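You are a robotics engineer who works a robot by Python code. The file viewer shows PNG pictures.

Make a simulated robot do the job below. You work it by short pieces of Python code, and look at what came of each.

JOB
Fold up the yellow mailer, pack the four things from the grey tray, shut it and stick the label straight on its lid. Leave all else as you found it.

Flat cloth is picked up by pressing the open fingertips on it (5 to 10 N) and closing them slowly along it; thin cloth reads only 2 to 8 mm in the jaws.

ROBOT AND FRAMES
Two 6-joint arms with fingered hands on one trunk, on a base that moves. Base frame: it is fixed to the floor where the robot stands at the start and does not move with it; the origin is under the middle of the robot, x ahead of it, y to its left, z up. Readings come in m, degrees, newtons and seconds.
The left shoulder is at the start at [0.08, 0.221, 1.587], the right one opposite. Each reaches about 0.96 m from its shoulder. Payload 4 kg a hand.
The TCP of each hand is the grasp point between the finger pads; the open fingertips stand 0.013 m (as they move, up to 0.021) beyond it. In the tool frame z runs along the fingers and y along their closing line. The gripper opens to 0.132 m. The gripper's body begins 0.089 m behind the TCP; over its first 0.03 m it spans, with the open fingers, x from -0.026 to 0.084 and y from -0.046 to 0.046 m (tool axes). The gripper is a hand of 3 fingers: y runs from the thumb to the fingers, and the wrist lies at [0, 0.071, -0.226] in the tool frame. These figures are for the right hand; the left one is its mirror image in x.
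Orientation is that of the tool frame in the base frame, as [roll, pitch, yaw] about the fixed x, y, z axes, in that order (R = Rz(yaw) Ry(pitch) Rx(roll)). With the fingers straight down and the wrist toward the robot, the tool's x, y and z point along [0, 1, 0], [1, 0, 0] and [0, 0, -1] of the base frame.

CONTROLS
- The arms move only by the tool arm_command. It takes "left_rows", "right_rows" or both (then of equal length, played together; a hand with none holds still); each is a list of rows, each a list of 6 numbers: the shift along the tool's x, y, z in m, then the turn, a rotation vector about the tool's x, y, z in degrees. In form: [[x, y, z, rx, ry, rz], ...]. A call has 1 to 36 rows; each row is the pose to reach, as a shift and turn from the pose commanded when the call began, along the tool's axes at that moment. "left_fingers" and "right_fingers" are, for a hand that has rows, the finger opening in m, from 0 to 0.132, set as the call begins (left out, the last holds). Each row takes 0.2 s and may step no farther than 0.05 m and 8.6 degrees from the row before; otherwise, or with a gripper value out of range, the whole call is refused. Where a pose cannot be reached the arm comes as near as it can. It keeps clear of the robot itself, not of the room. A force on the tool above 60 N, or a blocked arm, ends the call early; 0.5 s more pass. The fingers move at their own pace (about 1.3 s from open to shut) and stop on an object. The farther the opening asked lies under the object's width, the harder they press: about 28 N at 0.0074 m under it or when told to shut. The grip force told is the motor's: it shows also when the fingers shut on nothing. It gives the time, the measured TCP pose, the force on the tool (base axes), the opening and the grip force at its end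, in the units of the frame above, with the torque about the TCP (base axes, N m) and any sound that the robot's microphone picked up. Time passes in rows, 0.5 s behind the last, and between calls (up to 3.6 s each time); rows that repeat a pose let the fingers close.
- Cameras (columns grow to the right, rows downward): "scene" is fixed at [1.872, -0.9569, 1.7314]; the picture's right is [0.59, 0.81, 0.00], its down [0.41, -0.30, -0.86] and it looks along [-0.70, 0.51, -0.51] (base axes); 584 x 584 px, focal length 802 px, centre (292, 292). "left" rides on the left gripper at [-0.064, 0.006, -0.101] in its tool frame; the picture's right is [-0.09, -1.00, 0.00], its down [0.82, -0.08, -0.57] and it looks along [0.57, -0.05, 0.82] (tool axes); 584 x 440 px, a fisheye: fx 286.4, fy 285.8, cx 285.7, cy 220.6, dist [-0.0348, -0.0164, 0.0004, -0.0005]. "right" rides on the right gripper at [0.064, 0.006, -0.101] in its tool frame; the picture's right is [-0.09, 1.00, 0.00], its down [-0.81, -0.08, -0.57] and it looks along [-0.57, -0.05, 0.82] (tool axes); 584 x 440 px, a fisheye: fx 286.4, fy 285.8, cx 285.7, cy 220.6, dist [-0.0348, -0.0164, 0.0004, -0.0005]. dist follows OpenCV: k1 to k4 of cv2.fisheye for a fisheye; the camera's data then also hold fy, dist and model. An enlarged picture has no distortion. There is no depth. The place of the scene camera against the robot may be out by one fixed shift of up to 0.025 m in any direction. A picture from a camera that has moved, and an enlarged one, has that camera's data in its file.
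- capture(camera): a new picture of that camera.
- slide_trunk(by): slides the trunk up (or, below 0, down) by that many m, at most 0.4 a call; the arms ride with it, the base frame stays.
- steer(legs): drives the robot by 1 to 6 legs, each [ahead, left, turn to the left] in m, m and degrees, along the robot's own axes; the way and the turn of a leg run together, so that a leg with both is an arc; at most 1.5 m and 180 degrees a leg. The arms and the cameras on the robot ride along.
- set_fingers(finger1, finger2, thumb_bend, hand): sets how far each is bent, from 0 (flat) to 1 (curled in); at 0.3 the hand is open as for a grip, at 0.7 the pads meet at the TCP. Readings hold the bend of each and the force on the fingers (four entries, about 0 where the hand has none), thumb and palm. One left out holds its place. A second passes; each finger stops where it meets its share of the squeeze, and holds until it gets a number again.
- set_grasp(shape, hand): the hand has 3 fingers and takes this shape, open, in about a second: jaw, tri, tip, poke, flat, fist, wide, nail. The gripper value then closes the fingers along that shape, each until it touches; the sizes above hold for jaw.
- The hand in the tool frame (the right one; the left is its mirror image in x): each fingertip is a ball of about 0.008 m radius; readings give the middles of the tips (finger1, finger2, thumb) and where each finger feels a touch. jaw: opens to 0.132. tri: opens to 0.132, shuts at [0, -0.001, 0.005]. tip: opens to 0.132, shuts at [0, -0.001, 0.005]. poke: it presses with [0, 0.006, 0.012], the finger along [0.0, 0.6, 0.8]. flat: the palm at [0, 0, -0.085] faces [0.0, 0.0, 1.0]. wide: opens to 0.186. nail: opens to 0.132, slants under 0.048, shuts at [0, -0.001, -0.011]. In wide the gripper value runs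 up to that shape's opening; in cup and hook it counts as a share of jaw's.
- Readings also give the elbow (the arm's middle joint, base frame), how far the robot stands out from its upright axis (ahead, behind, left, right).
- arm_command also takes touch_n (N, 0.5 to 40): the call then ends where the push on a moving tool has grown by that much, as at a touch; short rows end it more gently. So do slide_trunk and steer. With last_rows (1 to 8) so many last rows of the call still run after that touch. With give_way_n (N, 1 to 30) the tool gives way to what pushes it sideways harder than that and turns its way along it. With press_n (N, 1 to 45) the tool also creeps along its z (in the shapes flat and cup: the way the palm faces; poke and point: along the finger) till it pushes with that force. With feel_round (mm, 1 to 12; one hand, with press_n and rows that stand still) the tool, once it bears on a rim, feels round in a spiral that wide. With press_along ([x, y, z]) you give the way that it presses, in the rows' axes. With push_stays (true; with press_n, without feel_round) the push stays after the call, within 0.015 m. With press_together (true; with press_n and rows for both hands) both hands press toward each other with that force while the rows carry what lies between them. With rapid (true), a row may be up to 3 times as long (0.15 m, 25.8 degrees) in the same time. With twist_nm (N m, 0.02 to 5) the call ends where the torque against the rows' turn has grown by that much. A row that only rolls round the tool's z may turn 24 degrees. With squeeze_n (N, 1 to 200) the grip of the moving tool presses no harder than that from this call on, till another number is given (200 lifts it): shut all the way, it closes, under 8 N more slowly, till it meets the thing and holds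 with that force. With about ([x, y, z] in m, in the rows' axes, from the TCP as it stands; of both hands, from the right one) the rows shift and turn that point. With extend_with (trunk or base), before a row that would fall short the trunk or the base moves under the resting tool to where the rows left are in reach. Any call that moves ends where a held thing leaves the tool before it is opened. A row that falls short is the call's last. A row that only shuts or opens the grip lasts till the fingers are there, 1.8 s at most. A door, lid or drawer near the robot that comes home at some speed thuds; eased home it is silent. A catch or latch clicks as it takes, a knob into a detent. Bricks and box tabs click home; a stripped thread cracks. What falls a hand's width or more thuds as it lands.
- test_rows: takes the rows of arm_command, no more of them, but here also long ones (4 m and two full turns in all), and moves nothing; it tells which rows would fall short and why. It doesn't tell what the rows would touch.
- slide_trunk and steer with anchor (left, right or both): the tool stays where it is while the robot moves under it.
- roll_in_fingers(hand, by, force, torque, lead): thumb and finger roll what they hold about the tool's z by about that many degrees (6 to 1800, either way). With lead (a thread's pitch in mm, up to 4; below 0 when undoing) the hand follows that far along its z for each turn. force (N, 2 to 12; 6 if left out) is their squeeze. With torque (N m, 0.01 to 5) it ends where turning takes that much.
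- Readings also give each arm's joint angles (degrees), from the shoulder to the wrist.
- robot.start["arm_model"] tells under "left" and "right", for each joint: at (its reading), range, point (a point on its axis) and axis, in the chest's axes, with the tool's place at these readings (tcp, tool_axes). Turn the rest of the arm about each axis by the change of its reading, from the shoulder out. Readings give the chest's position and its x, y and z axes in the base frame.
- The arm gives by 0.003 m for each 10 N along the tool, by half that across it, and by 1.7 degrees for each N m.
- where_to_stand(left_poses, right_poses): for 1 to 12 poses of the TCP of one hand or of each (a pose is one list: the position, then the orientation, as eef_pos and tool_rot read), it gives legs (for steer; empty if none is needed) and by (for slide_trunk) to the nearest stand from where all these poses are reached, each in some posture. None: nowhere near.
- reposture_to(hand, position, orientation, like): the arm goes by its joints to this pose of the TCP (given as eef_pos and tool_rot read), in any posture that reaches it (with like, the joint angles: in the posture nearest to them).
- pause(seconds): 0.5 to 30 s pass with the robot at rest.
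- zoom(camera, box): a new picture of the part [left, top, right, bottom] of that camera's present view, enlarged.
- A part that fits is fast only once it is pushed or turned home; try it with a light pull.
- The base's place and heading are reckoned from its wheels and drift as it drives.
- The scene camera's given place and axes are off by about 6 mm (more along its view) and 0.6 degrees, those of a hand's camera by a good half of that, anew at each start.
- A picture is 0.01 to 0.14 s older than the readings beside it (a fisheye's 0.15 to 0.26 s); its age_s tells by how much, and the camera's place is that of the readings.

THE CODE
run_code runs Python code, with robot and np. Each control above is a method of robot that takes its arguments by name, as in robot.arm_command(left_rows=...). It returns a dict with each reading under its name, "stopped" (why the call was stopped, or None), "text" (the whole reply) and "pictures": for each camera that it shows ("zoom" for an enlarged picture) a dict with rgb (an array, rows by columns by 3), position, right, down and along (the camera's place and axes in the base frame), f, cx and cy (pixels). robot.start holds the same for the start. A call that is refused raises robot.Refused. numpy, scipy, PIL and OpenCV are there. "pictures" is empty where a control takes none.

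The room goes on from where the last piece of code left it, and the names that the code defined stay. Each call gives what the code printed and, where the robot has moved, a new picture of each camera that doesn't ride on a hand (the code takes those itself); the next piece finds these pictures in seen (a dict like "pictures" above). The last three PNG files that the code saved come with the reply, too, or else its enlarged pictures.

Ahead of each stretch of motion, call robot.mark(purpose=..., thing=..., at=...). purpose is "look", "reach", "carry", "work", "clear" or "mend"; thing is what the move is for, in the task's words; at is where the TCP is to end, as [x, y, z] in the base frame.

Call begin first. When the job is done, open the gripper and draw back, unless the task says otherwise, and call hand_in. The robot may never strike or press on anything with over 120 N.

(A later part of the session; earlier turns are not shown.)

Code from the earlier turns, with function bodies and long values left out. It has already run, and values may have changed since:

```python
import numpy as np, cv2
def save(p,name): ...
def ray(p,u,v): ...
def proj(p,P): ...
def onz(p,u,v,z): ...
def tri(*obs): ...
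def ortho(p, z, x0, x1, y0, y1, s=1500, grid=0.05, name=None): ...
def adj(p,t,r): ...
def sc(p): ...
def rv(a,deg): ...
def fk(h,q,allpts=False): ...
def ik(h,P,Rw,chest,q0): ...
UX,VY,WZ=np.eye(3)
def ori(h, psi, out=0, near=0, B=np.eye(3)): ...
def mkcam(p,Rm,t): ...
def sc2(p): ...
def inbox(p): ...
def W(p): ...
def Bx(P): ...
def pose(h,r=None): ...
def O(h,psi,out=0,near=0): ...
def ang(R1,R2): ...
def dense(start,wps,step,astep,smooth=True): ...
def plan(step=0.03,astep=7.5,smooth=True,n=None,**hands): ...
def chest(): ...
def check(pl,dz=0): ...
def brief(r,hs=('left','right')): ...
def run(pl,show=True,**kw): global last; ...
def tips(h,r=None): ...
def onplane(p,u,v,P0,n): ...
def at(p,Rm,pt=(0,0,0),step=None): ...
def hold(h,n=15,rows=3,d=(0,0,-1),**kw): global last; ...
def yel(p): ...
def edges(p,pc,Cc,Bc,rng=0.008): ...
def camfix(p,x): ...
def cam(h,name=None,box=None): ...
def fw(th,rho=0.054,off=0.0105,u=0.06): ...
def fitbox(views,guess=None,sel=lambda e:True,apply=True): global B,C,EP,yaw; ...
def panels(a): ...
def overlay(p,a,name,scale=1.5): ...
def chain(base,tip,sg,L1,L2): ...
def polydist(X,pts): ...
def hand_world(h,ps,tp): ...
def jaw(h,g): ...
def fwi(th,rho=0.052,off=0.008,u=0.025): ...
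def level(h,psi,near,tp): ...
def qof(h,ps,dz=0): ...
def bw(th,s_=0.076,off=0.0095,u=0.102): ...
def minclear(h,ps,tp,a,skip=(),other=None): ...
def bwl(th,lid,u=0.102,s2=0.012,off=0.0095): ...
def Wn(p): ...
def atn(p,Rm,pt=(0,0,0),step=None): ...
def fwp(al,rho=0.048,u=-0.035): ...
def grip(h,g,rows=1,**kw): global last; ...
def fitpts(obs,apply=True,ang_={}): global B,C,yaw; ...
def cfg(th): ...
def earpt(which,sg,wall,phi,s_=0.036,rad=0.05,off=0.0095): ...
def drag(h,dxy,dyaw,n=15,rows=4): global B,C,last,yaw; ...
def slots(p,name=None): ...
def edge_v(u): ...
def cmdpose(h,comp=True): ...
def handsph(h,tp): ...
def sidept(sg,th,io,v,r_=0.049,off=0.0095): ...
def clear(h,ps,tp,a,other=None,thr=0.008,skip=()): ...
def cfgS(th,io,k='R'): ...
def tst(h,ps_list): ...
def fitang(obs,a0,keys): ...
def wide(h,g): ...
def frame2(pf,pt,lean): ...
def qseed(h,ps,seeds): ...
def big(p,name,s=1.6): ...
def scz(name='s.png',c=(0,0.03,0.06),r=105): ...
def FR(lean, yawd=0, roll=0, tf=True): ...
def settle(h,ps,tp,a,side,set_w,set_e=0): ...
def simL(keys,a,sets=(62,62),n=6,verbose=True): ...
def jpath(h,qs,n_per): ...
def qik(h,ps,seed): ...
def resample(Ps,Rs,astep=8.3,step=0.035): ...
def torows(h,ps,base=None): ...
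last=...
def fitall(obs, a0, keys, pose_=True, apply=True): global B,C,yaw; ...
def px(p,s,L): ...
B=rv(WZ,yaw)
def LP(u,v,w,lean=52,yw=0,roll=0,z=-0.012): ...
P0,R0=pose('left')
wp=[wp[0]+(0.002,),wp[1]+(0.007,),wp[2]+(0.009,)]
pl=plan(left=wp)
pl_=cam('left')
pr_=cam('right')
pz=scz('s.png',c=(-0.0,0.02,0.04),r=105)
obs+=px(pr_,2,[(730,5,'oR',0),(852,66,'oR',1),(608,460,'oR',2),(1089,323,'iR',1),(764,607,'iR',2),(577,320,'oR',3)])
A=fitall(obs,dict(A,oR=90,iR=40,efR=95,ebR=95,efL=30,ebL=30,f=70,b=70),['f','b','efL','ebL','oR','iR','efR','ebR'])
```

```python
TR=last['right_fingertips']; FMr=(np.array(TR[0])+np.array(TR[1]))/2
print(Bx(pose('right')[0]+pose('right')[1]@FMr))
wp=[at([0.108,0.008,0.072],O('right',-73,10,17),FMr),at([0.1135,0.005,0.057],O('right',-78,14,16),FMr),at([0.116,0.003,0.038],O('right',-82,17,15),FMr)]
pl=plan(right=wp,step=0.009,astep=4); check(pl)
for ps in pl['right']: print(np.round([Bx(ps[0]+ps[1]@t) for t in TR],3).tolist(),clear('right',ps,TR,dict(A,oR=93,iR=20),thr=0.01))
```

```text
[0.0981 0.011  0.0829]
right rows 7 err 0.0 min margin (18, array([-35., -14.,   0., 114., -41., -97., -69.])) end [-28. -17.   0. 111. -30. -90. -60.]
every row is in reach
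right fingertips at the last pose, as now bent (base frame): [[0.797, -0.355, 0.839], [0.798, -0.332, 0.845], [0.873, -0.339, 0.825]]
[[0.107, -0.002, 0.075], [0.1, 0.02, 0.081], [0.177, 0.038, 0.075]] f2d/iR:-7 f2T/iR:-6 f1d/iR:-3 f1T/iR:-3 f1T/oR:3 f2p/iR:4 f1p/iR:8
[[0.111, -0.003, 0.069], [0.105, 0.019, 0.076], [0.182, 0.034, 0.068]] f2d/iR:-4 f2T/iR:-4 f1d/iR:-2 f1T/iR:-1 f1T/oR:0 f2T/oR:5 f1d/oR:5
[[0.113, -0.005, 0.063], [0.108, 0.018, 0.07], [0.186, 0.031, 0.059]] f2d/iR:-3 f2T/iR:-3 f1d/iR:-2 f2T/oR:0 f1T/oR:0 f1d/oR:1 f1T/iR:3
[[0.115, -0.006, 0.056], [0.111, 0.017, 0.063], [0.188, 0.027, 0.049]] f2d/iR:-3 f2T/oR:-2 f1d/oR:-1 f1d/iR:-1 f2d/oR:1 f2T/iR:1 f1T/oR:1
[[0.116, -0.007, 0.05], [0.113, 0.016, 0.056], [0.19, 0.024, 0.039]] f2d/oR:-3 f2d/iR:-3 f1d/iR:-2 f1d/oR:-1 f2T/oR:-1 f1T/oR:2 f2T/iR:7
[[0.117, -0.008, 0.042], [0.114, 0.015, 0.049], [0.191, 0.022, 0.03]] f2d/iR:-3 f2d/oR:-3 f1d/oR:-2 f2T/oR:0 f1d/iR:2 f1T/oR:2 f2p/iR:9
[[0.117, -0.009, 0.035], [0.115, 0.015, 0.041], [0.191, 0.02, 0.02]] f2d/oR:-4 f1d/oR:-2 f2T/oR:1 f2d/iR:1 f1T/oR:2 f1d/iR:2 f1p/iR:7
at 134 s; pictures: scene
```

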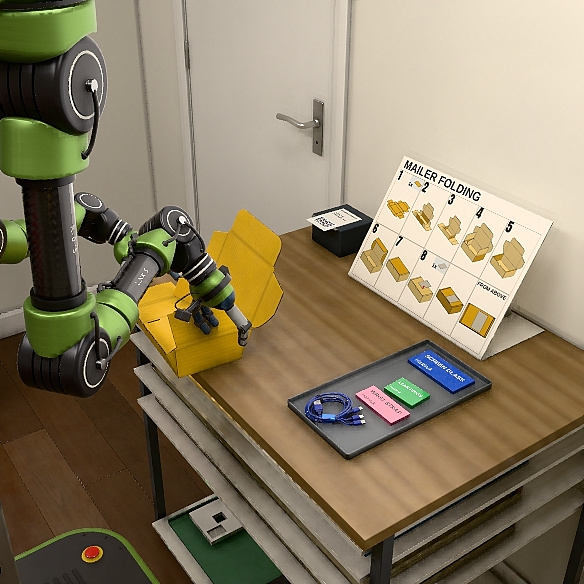

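```python
robot.mark(purpose='work',thing='right side wall of the yellow mailer',at=[float(x) for x in pose('right')[0]])
last=robot.set_fingers(hand='right',thumb_bend=0.70); brief(last); TR=last['right_fingertips']; print(TR,last['right_bend'])
FMr=(np.array(TR[0])+np.array(TR[1]))/2
wp=[at([0.108,0.008,0.072],O('right',-73,13,16),FMr),at([0.1135,0.005,0.056],O('right',-79,21,14),FMr),at([0.1165,0.003,0.034],O('right',-85,29,10),FMr)]
pl=plan(right=wp,step=0.009,astep=4.5); check(pl)
for ps in pl['right']: print(np.round([Bx(ps[0]+ps[1]@t) for t in TR],3).tolist(),clear('right',ps,TR,dict(A,oR=93,iR=20),thr=0.01))
```

```text
left tcp [-0.1407 -0.0142  0.0356] F [-1.8473 -0.4872 -0.6   ] w 0.1304 ff [0.1, 1.0, 0.1, 0.1, 1.0, 0.0]
right tcp [0.1338 0.0252 0.0867] F [1.8547 1.0955 0.8   ] w 0.0351 ff [0.0, 1.9, 0.1, 0.0, 0.2, 0.1]
t 135.5 stopped None []
[[0.012, 0.0392, 0.0051], [-0.0119, 0.0392, 0.005], [0.0003, -0.0092, 0.0037]] [0.51, 0.51, 0.7]
right rows 9 err 0.0 min margin (19, array([-34., -14.,   0., 115., -40., -96., -69.])) end [-16. -18.   0. 109. -15. -84. -69.]
every row is in reach
right fingertips at the last pose, as now bent (base frame): [[0.797, -0.356, 0.836], [0.799, -0.332, 0.841], [0.841, -0.343, 0.817]]
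[[0.107, -0.001, 0.075], [0.099, 0.02, 0.083], [0.148, 0.027, 0.077]] f2d/iR:-8 f2T/iR:-7 f1d/iR:-3 f1T/iR:-3 f1T/oR:4 f2p/iR:4 f1p/iR:9
[[0.11, -0.002, 0.07], [0.103, 0.019, 0.078], [0.152, 0.025, 0.07]] f2T/iR:-5 f2d/iR:-5 f1T/iR:-1 f1d/iR:-1 f1T/oR:1 f2T/oR:7 f1d/oR:7
[[0.113, -0.004, 0.065], [0.106, 0.018, 0.073], [0.155, 0.023, 0.063]] f2T/iR:-4 f2d/iR:-4 f1d/iR:-1 f1T/oR:0 f1T/iR:1 f2T/oR:2 f1d/oR:3
[[0.114, -0.005, 0.06], [0.109, 0.017, 0.068], [0.157, 0.02, 0.055]] f2T/iR:-3 f2d/iR:-3 f2T/oR:-2 f1d/iR:0 f1d/oR:1 f1T/oR:1 f2d/oR:5
[[0.115, -0.006, 0.054], [0.111, 0.016, 0.062], [0.158, 0.018, 0.046]] f2d/iR:-3 f2T/oR:-2 f1d/oR:0 f2d/oR:0 f1d/iR:1 f2T/iR:1 f1T/oR:2
[[0.116, -0.007, 0.049], [0.112, 0.016, 0.056], [0.159, 0.016, 0.038]] f2d/oR:-3 f2T/oR:-1 f2d/iR:-1 f1d/oR:1 f1d/iR:1 f1T/oR:2 f2T/iR:7
[[0.116, -0.008, 0.043], [0.113, 0.015, 0.05], [0.159, 0.014, 0.03]] f2d/oR:-2 f2d/iR:-1 f2T/oR:0 f1d/oR:1 f1T/oR:2 f1d/iR:3
[[0.117, -0.008, 0.037], [0.115, 0.015, 0.043], [0.159, 0.012, 0.021]] f2d/oR:0 f2T/oR:0 f1d/oR:2 f2d/iR:2 f1T/oR:2 f1d/iR:7
[[0.117, -0.009, 0.031], [0.116, 0.015, 0.037], [0.159, 0.011, 0.013]] f2d/oR:1 f2T/oR:1 f1d/oR:2 f1T/oR:3 thT/table:6 f2d/iR:7 thd/table:9
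at 136 s; pictures: scene
```

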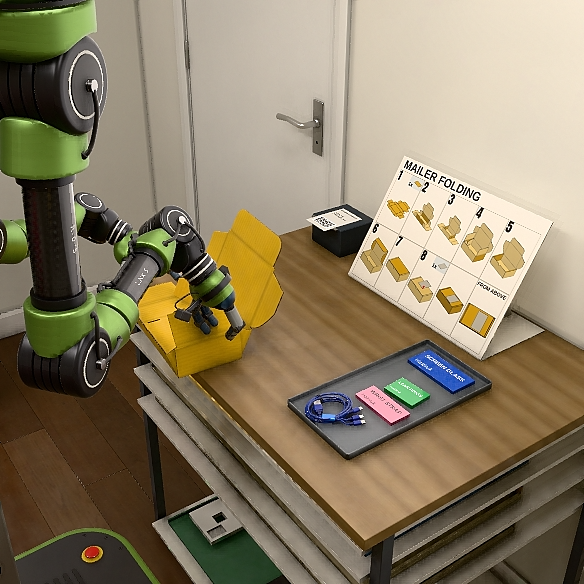

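```python
wp=[at([0.108,0.008,0.072],O('right',-73,13,16),FMr),at([0.1135,0.005,0.056],O('right',-79,21,14),FMr),at([0.1155,0.003,0.035],O('right',-85,28,10),FMr)]
pl=plan(right=wp,step=0.011,astep=5.5)
robot.mark(purpose='work',thing='right side wall of the yellow mailer',at=[float(x) for x in wp[-1][0]])
run(pl); brief(last,['left']); print(tips('right'),tips('left'))
robot.mark(purpose='work',thing='front and back walls of the yellow mailer',at=[float(x) for x in pose('left')[0]])
last=robot.set_fingers(hand='left',finger1=0.22,finger2=0.18,thumb_bend=0.19); brief(last); print(last['left_fingertips'],last['left_bend'],last['left_touch']); print(tips('left'))
pl_=cam('left'); big(pl_,'l.png',2); pr_=cam('right'); big(pr_,'r.png',2); pz=scz('s.png',c=(-0.0,0.02,0.04),r=105)
```

```text
right tcp [0.1521 0.0086 0.0204] F [ 2.7451 -1.398   1.3   ] w 0.0347 ff [0.0, 2.7, 0.0, 0.1, 0.1, 0.0]
t 137.4 stopped None ["right joints allow a turn about the tool's z of: [70.0, -70.0]"]
left tcp [-0.1406 -0.0144  0.0359] F [-1.7259  0.0374  0.6   ] w 0.1303 ff [0.0, 1.0, 0.0, 0.0, 1.2, 0.0]
t 137.4 stopped None ["right joints allow a turn about the tool's z of: [70.0, -70.0]"]
[[ 0.1162 -0.0089  0.0309]
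 [ 0.1115  0.0147  0.0369]
 [ 0.1585  0.0104  0.013 ]] [[-0.1372 -0.0884  0.0219]
 [-0.1245 -0.0886  0.0427]
 [-0.1417  0.0602  0.0337]]
left tcp [-0.1408 -0.0139  0.036 ] F [-1.9466  0.8128  0.8   ] w 0.1379 ff [0.6, 0.0, 0.1, 0.0, 1.7, 0.0]
right tcp [0.1516 0.0088 0.0202] F [ 1.2622 -0.3113  0.    ] w 0.0347 ff [0.0, 1.0, 0.0, 0.1, 0.0, 0.0]
t 138.7 stopped None []
[[-0.0116, 0.0832, 0.0006], [0.0122, 0.0859, -0.001], [0.0005, -0.0693, 0.0075]] [0.21, 0.19, 0.21] [[-0.0098, 0.0603, -0.0316], None, [0.0038, -0.0655, 0.0113]]
[[-0.1419 -0.0974  0.0262]
 [-0.1284 -0.0992  0.0459]
 [-0.1391  0.0556  0.032 ]]
at 139 s; pictures: scene, l.png, r.png, s.png
```

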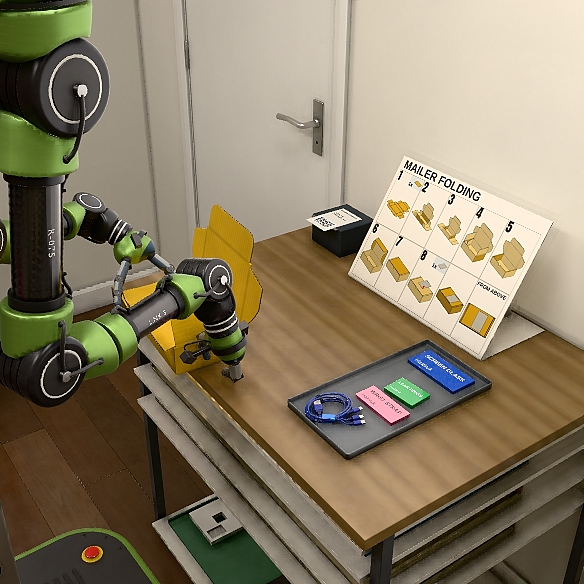

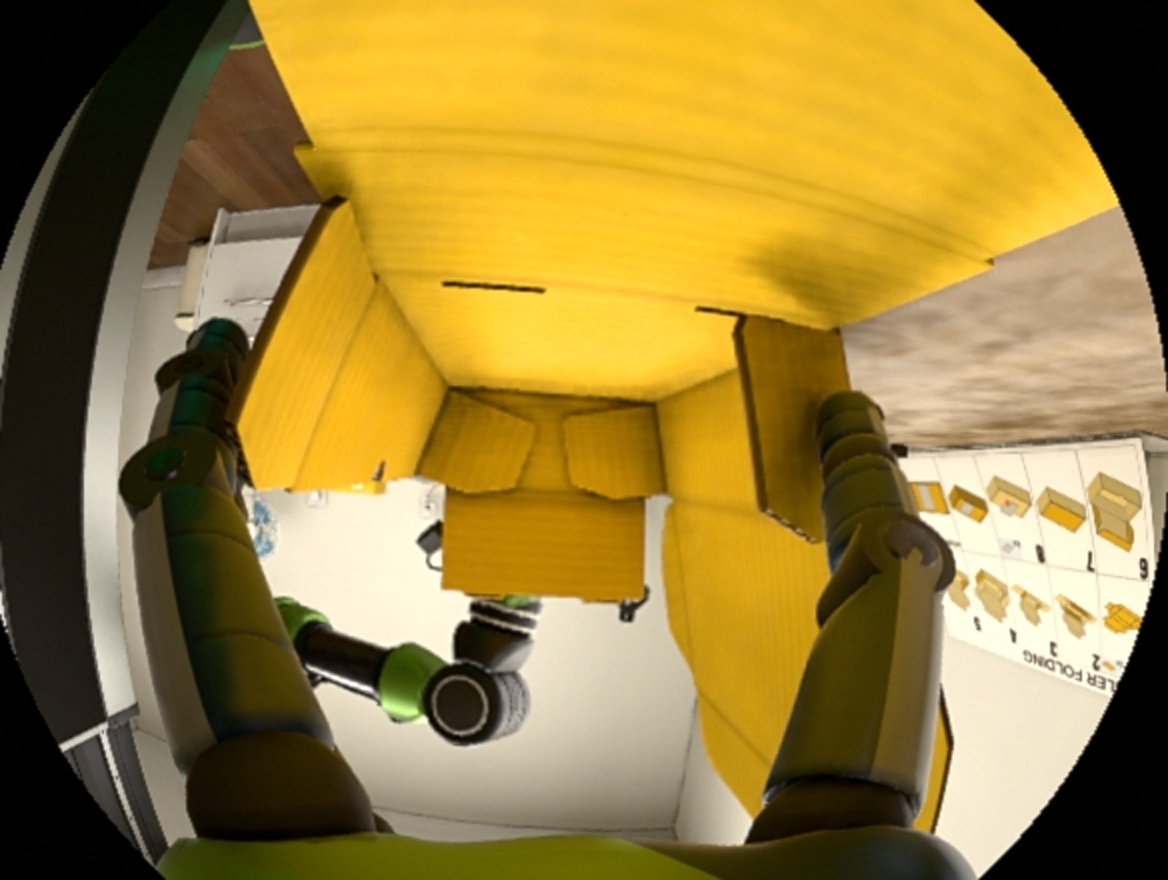

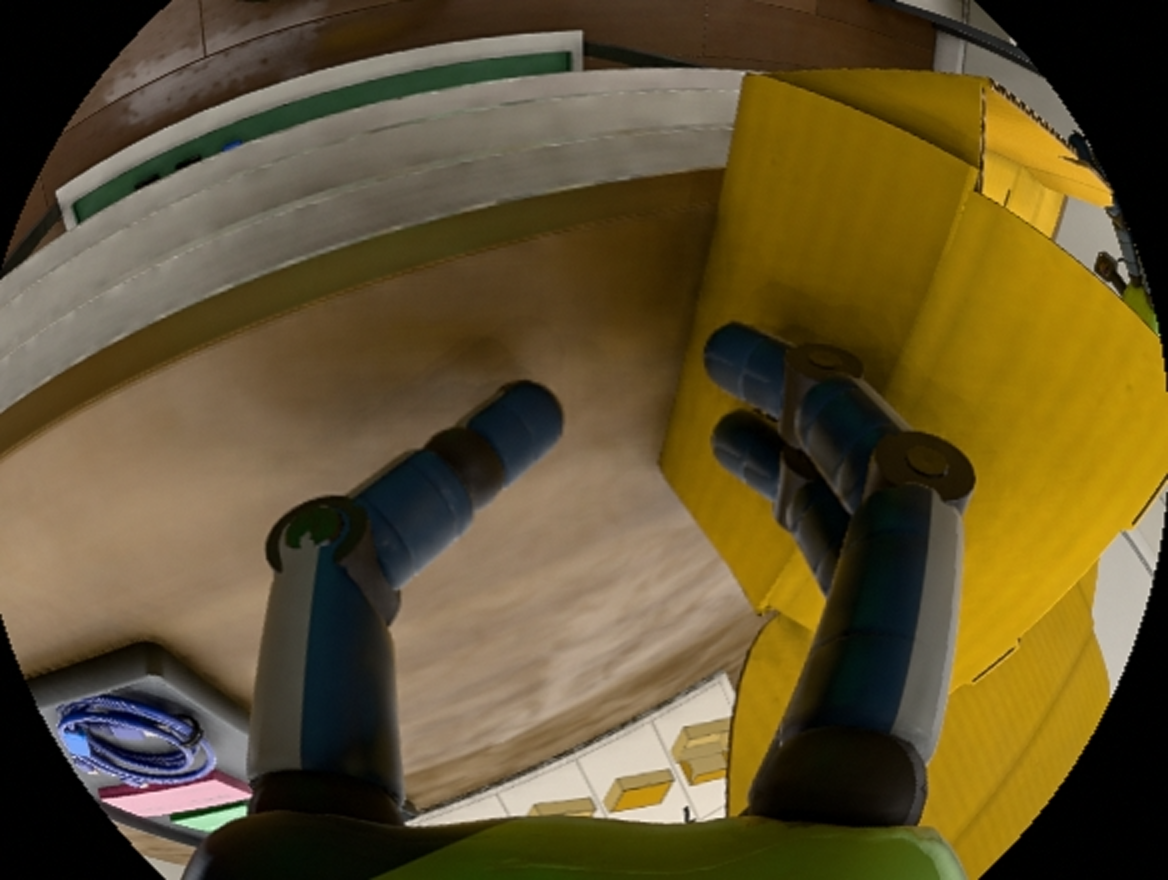

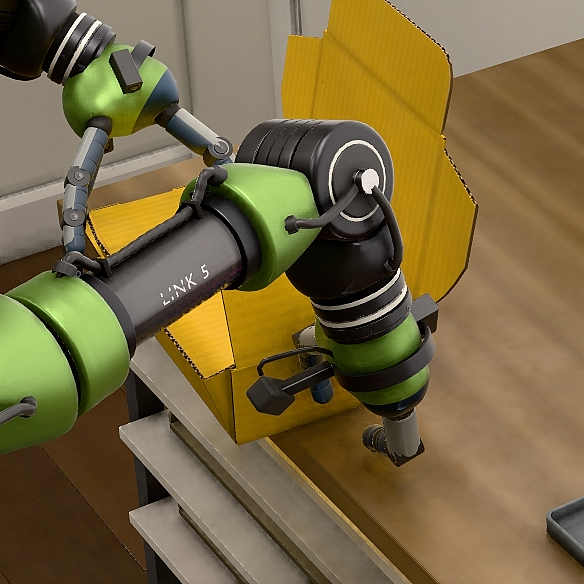

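```python
C=W([-0.01,0,0])
obs=px(pl_,2,[(494,288,None,(-.1025,-.0355,0)),(418,477,'f',2),(666,494,'b',2),(295,146,'oL',1),(993,263,'oL',2),(441,589,'iR',1),(643,600,'iR',2),(534,426,'efR',2),(514,487,'efR',3),(564,420,'ebR',2),(567,481,'ebR',3),(338,200,'efL',1),(740,316,'ebL',1),(762,510,'ebL',3),(375,277,'base',0),(449,386,'base',1),(655,402,'base',2)])
obs+=px(pz,1,[(237,444,'oR',0),(231,369,'oR',1),(203,377,'f',2)])
obs+=px(pr_,2,[(744,72,'oR',0),(980,170,'oR',1),(757,612,'oR',2),(659,462,'oR',3),(988,80,'f',2)])
A=fitall(obs,dict(A,oR=90,iR=25,efR=95,ebR=95,efL=10,ebL=55,f=70,b=78),['f','b','efL','ebL','oR','iR','efR','ebR'])
overlay(pl_,A,'l.png',1.6); overlay(pr_,A,'r.png',1.6)
print(tips('left'),tips('right'),[edge_v(u) for u in (-.2,0,.2)])
print([k for k in robot.start.keys()])
```

```text
shift [-0.0022  0.0015  0.    ] turn -0.16 C [ 0.6699 -0.3233  0.8037] yaw -8.93 {'f': np.float64(72.9), 'b': np.float64(79.9), 'efL': np.float64(5.6), 'ebL': np.float64(54.9), 'oR': np.float64(86.5), 'iR': np.float64(30.4), 'efR': np.float64(104.4), 'ebR': np.float64(95.0)} [ 0.2  0.7 -3.3  1.2 -0.   1.9 -0.4  5.2  1.6  5.4 -0.1  0.4 -0.  -0.5 -0.   2.3 -1.   0.5 -0.6  1.5  1.1  0.4  0.3 -1.1  2.  -0.3 -1.6  0.2 -0.2 -0.6 -1.
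  0.2  0.1  0.4  1.  -3.6  3.  -1.3  5.  -4.  -0.6 -2.4 -9.7 -7.6  0.9 -6.8  0.2 -0.8 -5.2 -0. ]
[[-0.1294 -0.0992  0.0262]
 [-0.1159 -0.101   0.0459]
 [-0.1271  0.0538  0.032 ]] [[ 0.1279 -0.0098  0.0305]
 [ 0.1231  0.0138  0.0366]
 [ 0.1702  0.0096  0.0128]] [np.float64(-0.06573683643837573), np.float64(-0.04548223652698046), np.float64(-0.025227636615585188)]
['stopped', 'text', 'clock', 'left_eef_pos', 'left_tool_rot', 'left_wrist_force', 'left_ft_torque', 'left_gripper_width', 'left_finger_force', 'left_shape', 'left_bend', 'left_finger forces', 'left_fingertips', 'left_joint angles', 'left_elbow', 'right_eef_pos', 'right_tool_rot', 'right_wrist_force', 'right_ft_torque', 'right_gripper_width', 'right_finger_force', 'right_shape', 'right_bend', 'right_finger forces', 'right_fingertips', 'right_joint angles', 'right_elbow', 'trunk travel left (down, up)', 'robot x, y, heading', 'stands out', 'chest position', 'chest axes', 'pictures', 'arm_model']
at 139 s; pictures: l.png, r.png
```

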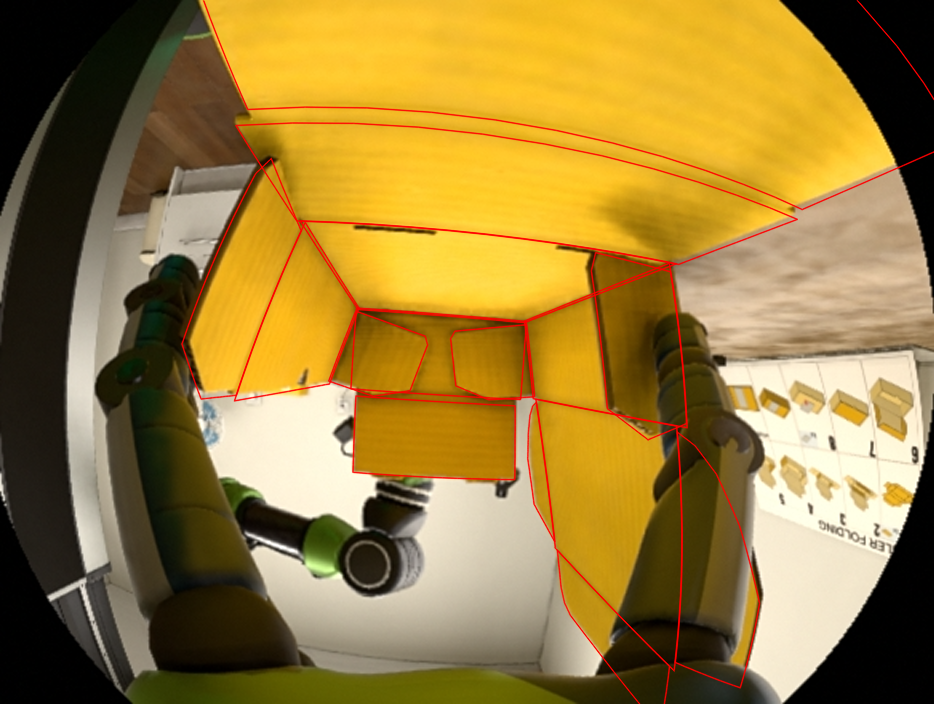

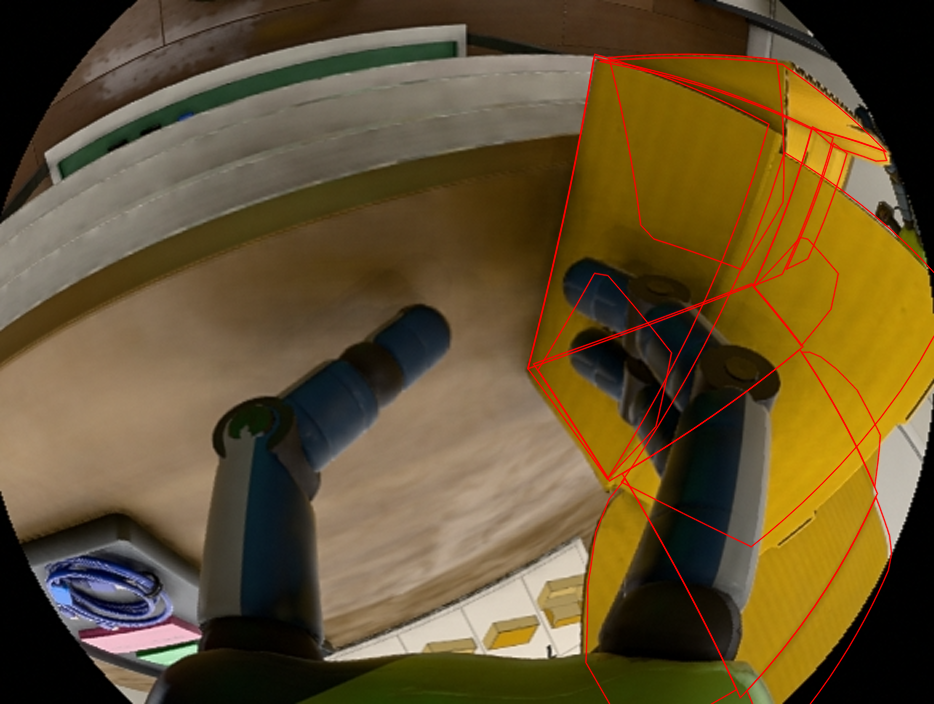

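```python
robot.mark(purpose='work',thing='front and back walls of the yellow mailer',at=[float(x) for x in pose('left')[0]+rv(WZ,-5)@[0.04,0,-0.008]])
last=robot.set_grasp(shape='wide',hand='left'); brief(last); print(last['left_fingertips'],last['left_bend'],last['left_touch']); print(tips('left'))
P0,R0=pose('left')
wp=[(P0+rv(WZ,-5)@[0.012,0.002,-0.007],R0),(P0+rv(WZ,-5)@[0.036,0.004,-0.008],R0)]
pl=plan(left=wp,step=0.007); run(pl); brief(last,['right']); print(last['left_touch'],tips('left'))
pl_=cam('left'); big(pl_,'l.png',2); pr_=cam('right'); big(pr_,'r.png',2); pz=scz('s.png',c=(-0.0,0.02,0.04),r=105)
```

```text
left tcp [-0.1281 -0.0162  0.0356] F [-0.3952 -0.0621 -0.1   ] w 0.1554 ff [0.0, 0.0, 0.1, 0.1, 0.3, 0.1]
right tcp [0.1638 0.0078 0.0202] F [ 1.3365  0.5136 -0.1   ] w 0.0347 ff [0.1, 0.7, 0.0, 0.0, 0.1, 0.1]
t 139.8 stopped None []
Traceback (most recent call last):
  File "code96", line 2, in <module>
    last=robot.set_grasp(shape='wide',hand='left'); brief(last); print(last['left_fingertips'],last['left_bend'],last['left_touch']); print(tips('left'))
                                                                                                                 ~~~~^^^^^^^^^^^^^^
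KeyError: 'left_touch'
at 140 s; pictures: scene
```

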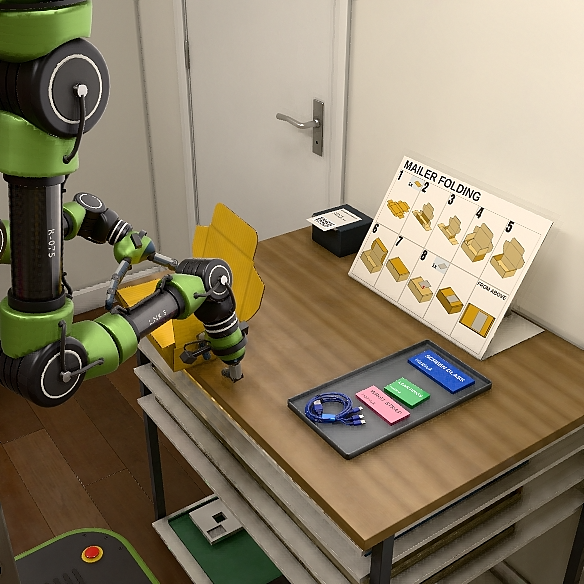

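```python
print(last['left_fingertips'],last['left_bend']); print(tips('left'))
pl_=cam('left'); big(pl_,'l.png',2); pr_=cam('right'); big(pr_,'r.png',2)
r_=robot.capture(camera='left'); print(r_['text'])
```

```text
[[-0.0118, 0.091, -0.0035], [0.012, 0.0936, -0.0058], [0.0001, -0.0796, 0.0014]] [0.14, 0.11, 0.31]
[[-0.1319 -0.1077  0.0283]
 [-0.119  -0.1094  0.0485]
 [-0.1324  0.0633  0.0349]]
taken
at 140 s; pictures: l.png, r.png
```

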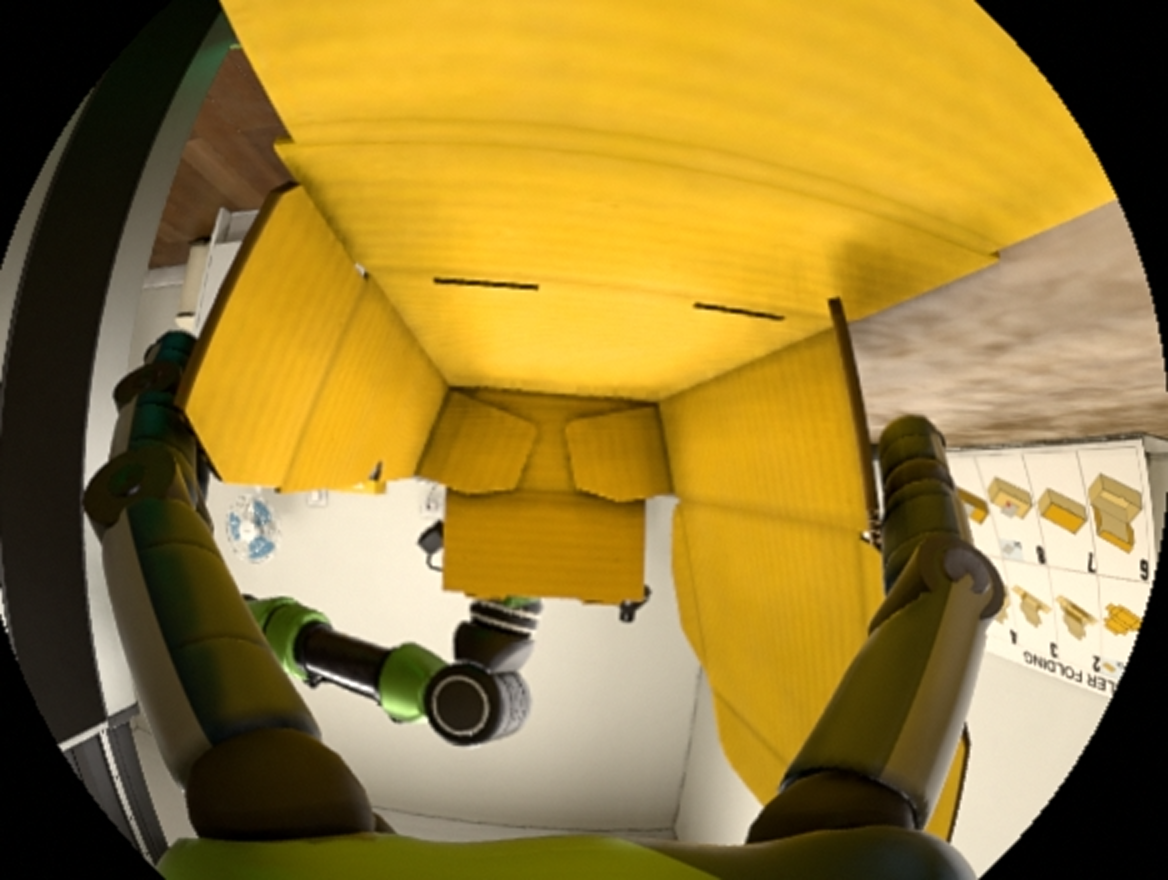

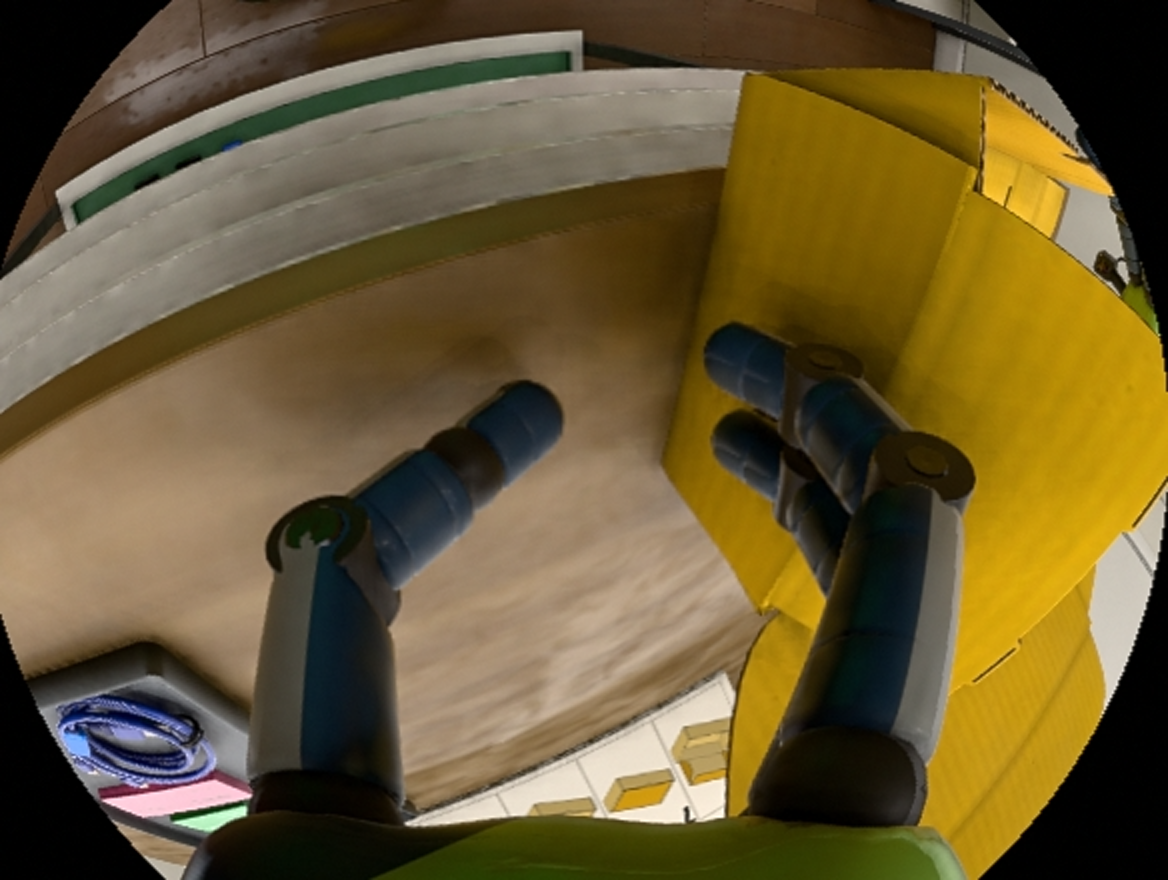

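```python
P0,R0=pose('left')
wp=[(P0+B@[0.010,0.009,-0.001],R0),(P0+B@[0.032,0.015,0.0],R0)]
robot.mark(purpose='work',thing='front and back walls of the yellow mailer',at=[float(x) for x in wp[-1][0]])
pl=plan(left=wp,step=0.007); run(pl); brief(last,['right']); print(last.get('left_touch'),last['left_fingertips'],last['left_bend'],tips('left'))
pl_=cam('left'); big(pl_,'l.png',2); pr_=cam('right'); big(pr_,'r.png',2); pz=scz('s.png',c=(-0.0,0.02,0.04),r=105)
```

```text
left tcp [-0.0976 -0.0005  0.0357] F [-1.2843 -0.2017  0.3   ] w 0.1852 ff [1.6, 0.0, 0.0, 0.0, 0.4, 0.1]
t 141.8 stopped None ["left joints allow a turn about the tool's z of: [80.0, -10.0]"]
right tcp [0.164  0.0077 0.0203] F [1.9913 0.2115 0.3   ] w 0.0347 ff [0.0, 1.6, 0.0, 0.0, 0.0, 0.0]
t 141.8 stopped None ["left joints allow a turn about the tool's z of: [80.0, -10.0]"]
[[-0.0125, 0.0659, -0.0478], None, [-0.001, -0.0702, -0.0387]] [[-0.0119, 0.0996, -0.011], [0.0119, 0.1015, -0.0132], [0.0002, -0.103, -0.0158]] [0.04, 0.02, 0.17] [[-0.107  -0.1009  0.0328]
 [-0.094  -0.102   0.0529]
 [-0.1167  0.1014  0.0457]]
at 142 s; pictures: scene, l.png, r.png, s.png
```

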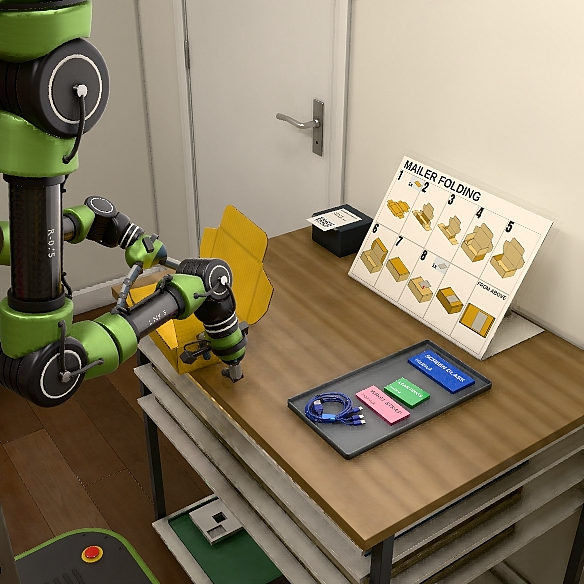

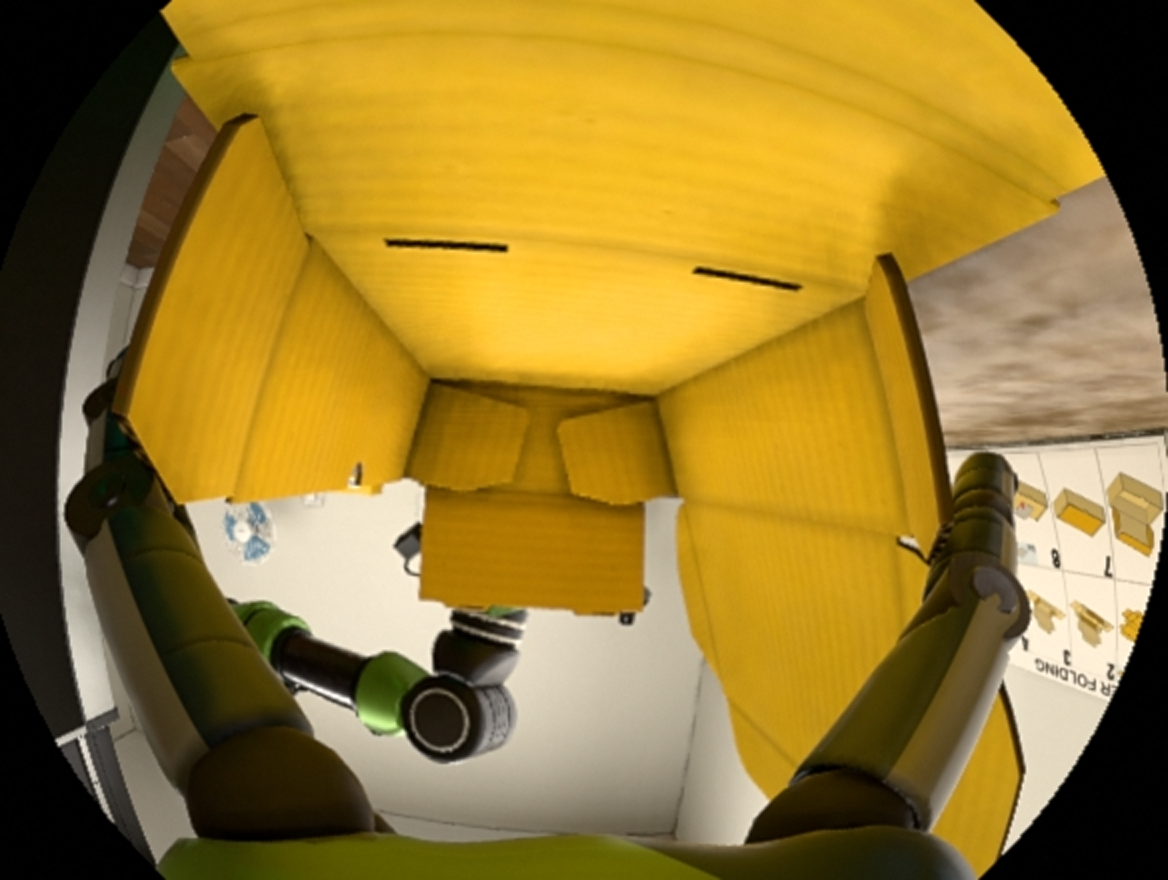

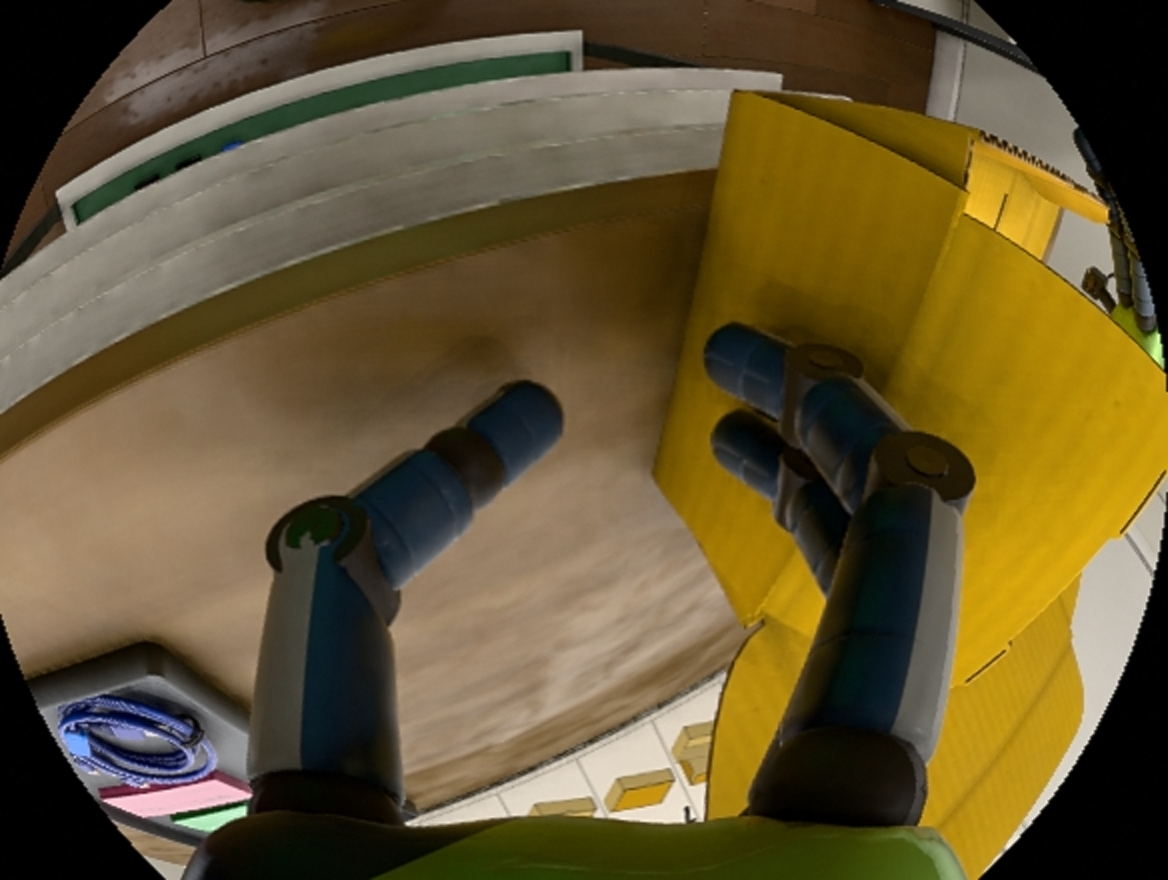

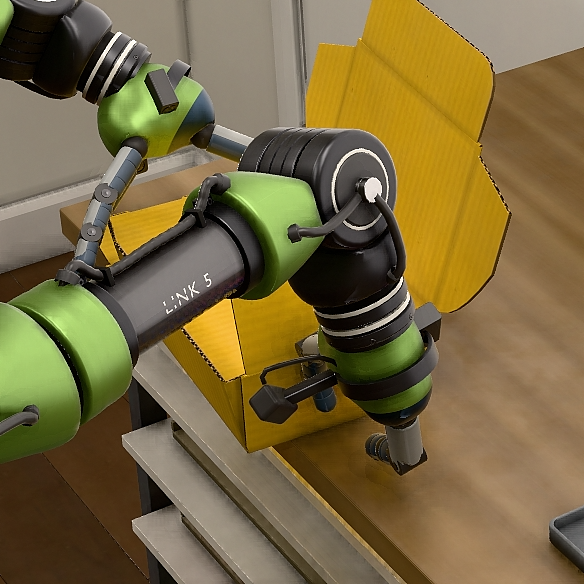

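```python
C=W([0.003,0.01,0])
obs=px(pl_,2,[(447,245,None,(-.1025,-.0355,0)),(748,279,None,(-.1025,.0355,0)),(408,478,'f',2),(678,497,'b',2),(170,63,'oL',1),(1059,207,'oL',2),(420,599,'iR',1),(644,609,'iR',2),(528,413,'efR',2),(515,478,'efR',3),(557,426,'ebR',2),(570,492,'ebR',3),(252,117,'efL',1),(120,413,'efL',3),(882,257,'ebL',1),(308,236,'base',0),(431,379,'base',1),(657,395,'base',2),(866,298,'base',3),(229,499,'efL',5)])
obs+=px(pz,1,[(248,453,'oR',0),(241,377,'oR',1),(224,382,'f',2)])
obs+=px(pr_,2,[(733,91,'oR',0),(968,190,'oR',1),(745,625,'oR',2),(652,472,'oR',3),(975,130,'f',2)])
A=fitall(obs,dict(A,efL=10,ebL=25,f=78,b=72),['f','b','efL','ebL','oR','iR','efR','ebR'])
overlay(pl_,A,'l.png',1.6)
print(tips('left'),tips('right'),[edge_v(u) for u in (-.2,0,.2)])
```

```text
shift [-0.0001 -0.0064  0.    ] turn 0.59 C [ 0.6733 -0.3202  0.8037] yaw -8.34 {'f': np.float64(78.9), 'b': np.float64(73.5), 'efL': np.float64(10.3), 'ebL': np.float64(33.5), 'oR': np.float64(87.2), 'iR': np.float64(31.6), 'efR': np.float64(102.6), 'ebR': np.float64(90.1)} [-0.5  0.1  1.5  0.4 -3.   1.8  0.5  0.1  0.5  4.1  0.1  3.3  0.1 -0.9 -0.6  0.2  0.4  1.  -1.8  0.7  0.1  1.9  0.5 -0.1 -0.2 -1.5 -0.1  2.  -0.2 -1.3 -1.1
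 -1.8 -0.3 -0.7 -0.3  0.4  3.1 -1.2  3.5 -0.2  1.1 -3.4  3.9 -0.8  4.1 -4.2 -1.7 -4.6 -9.9 -7.6  3.  -8.8  0.3 -0.8 -4.3 -0.9]
[[-0.111  -0.1034  0.0328]
 [-0.098  -0.1046  0.0529]
 [-0.1187  0.099   0.0457]] [[ 0.125  -0.0147  0.0307]
 [ 0.1205  0.009   0.0368]
 [ 0.1675  0.0042  0.0129]] [np.float64(-0.06693617813773009), np.float64(-0.04874284254484689), np.float64(-0.030549506951963703)]
at 142 s; pictures: l.png
```

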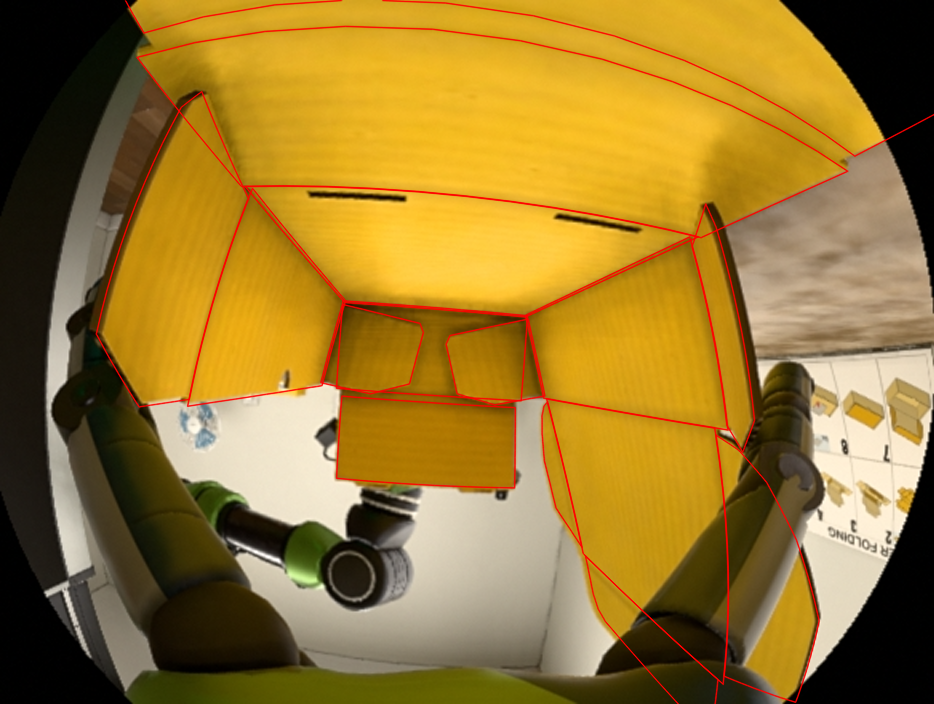

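```python
P0,R0=pose('left')
wp=[(P0+B@[0.001,0.0,0.009],rv(WZ,-4)@R0)]
robot.mark(purpose='work',thing='front and back walls of the yellow mailer',at=[float(x) for x in wp[-1][0]])
pl=plan(left=wp,n=7); run(pl,left_fingers=0.136,squeeze_n=6); brief(last,['right']); print(last.get('left_touch'),last['left_fingertips'],last['left_bend'],tips('left'))
pl_=cam('left'); big(pl_,'l.png',2); pr_=cam('right'); big(pr_,'r.png',2); pz=scz('s.png',c=(-0.0,0.02,0.04),r=105)
```

```text
left tcp [-0.0992 -0.003   0.0432] F [-1.8944 -0.1767 -1.1   ] w 0.1676 ff [0.0, 0.7, 0.1, 0.0, 1.3, 0.1]
t 143.8 stopped None ["left joints allow a turn about the tool's z of: [80.0, -10.0]"]
right tcp [0.161  0.0025 0.0202] F [1.0039 0.0461 0.8   ] w 0.0347 ff [0.0, 1.3, 0.1, 0.0, 0.0, 0.0]
t 143.8 stopped None ["left joints allow a turn about the tool's z of: [80.0, -10.0]"]
[None, [0.0109, 0.0669, -0.0143], [0.0028, -0.0784, -0.0227]] [[-0.012, 0.094, -0.0073], [0.0123, 0.0769, 0.0029], [-0.0001, -0.0948, -0.0084]] [0.11, 0.27, 0.3] [[-0.1133 -0.0968  0.0384]
 [-0.0901 -0.08    0.0512]
 [-0.1048  0.0919  0.0481]]
at 144 s; pictures: scene, l.png, r.png, s.png
```

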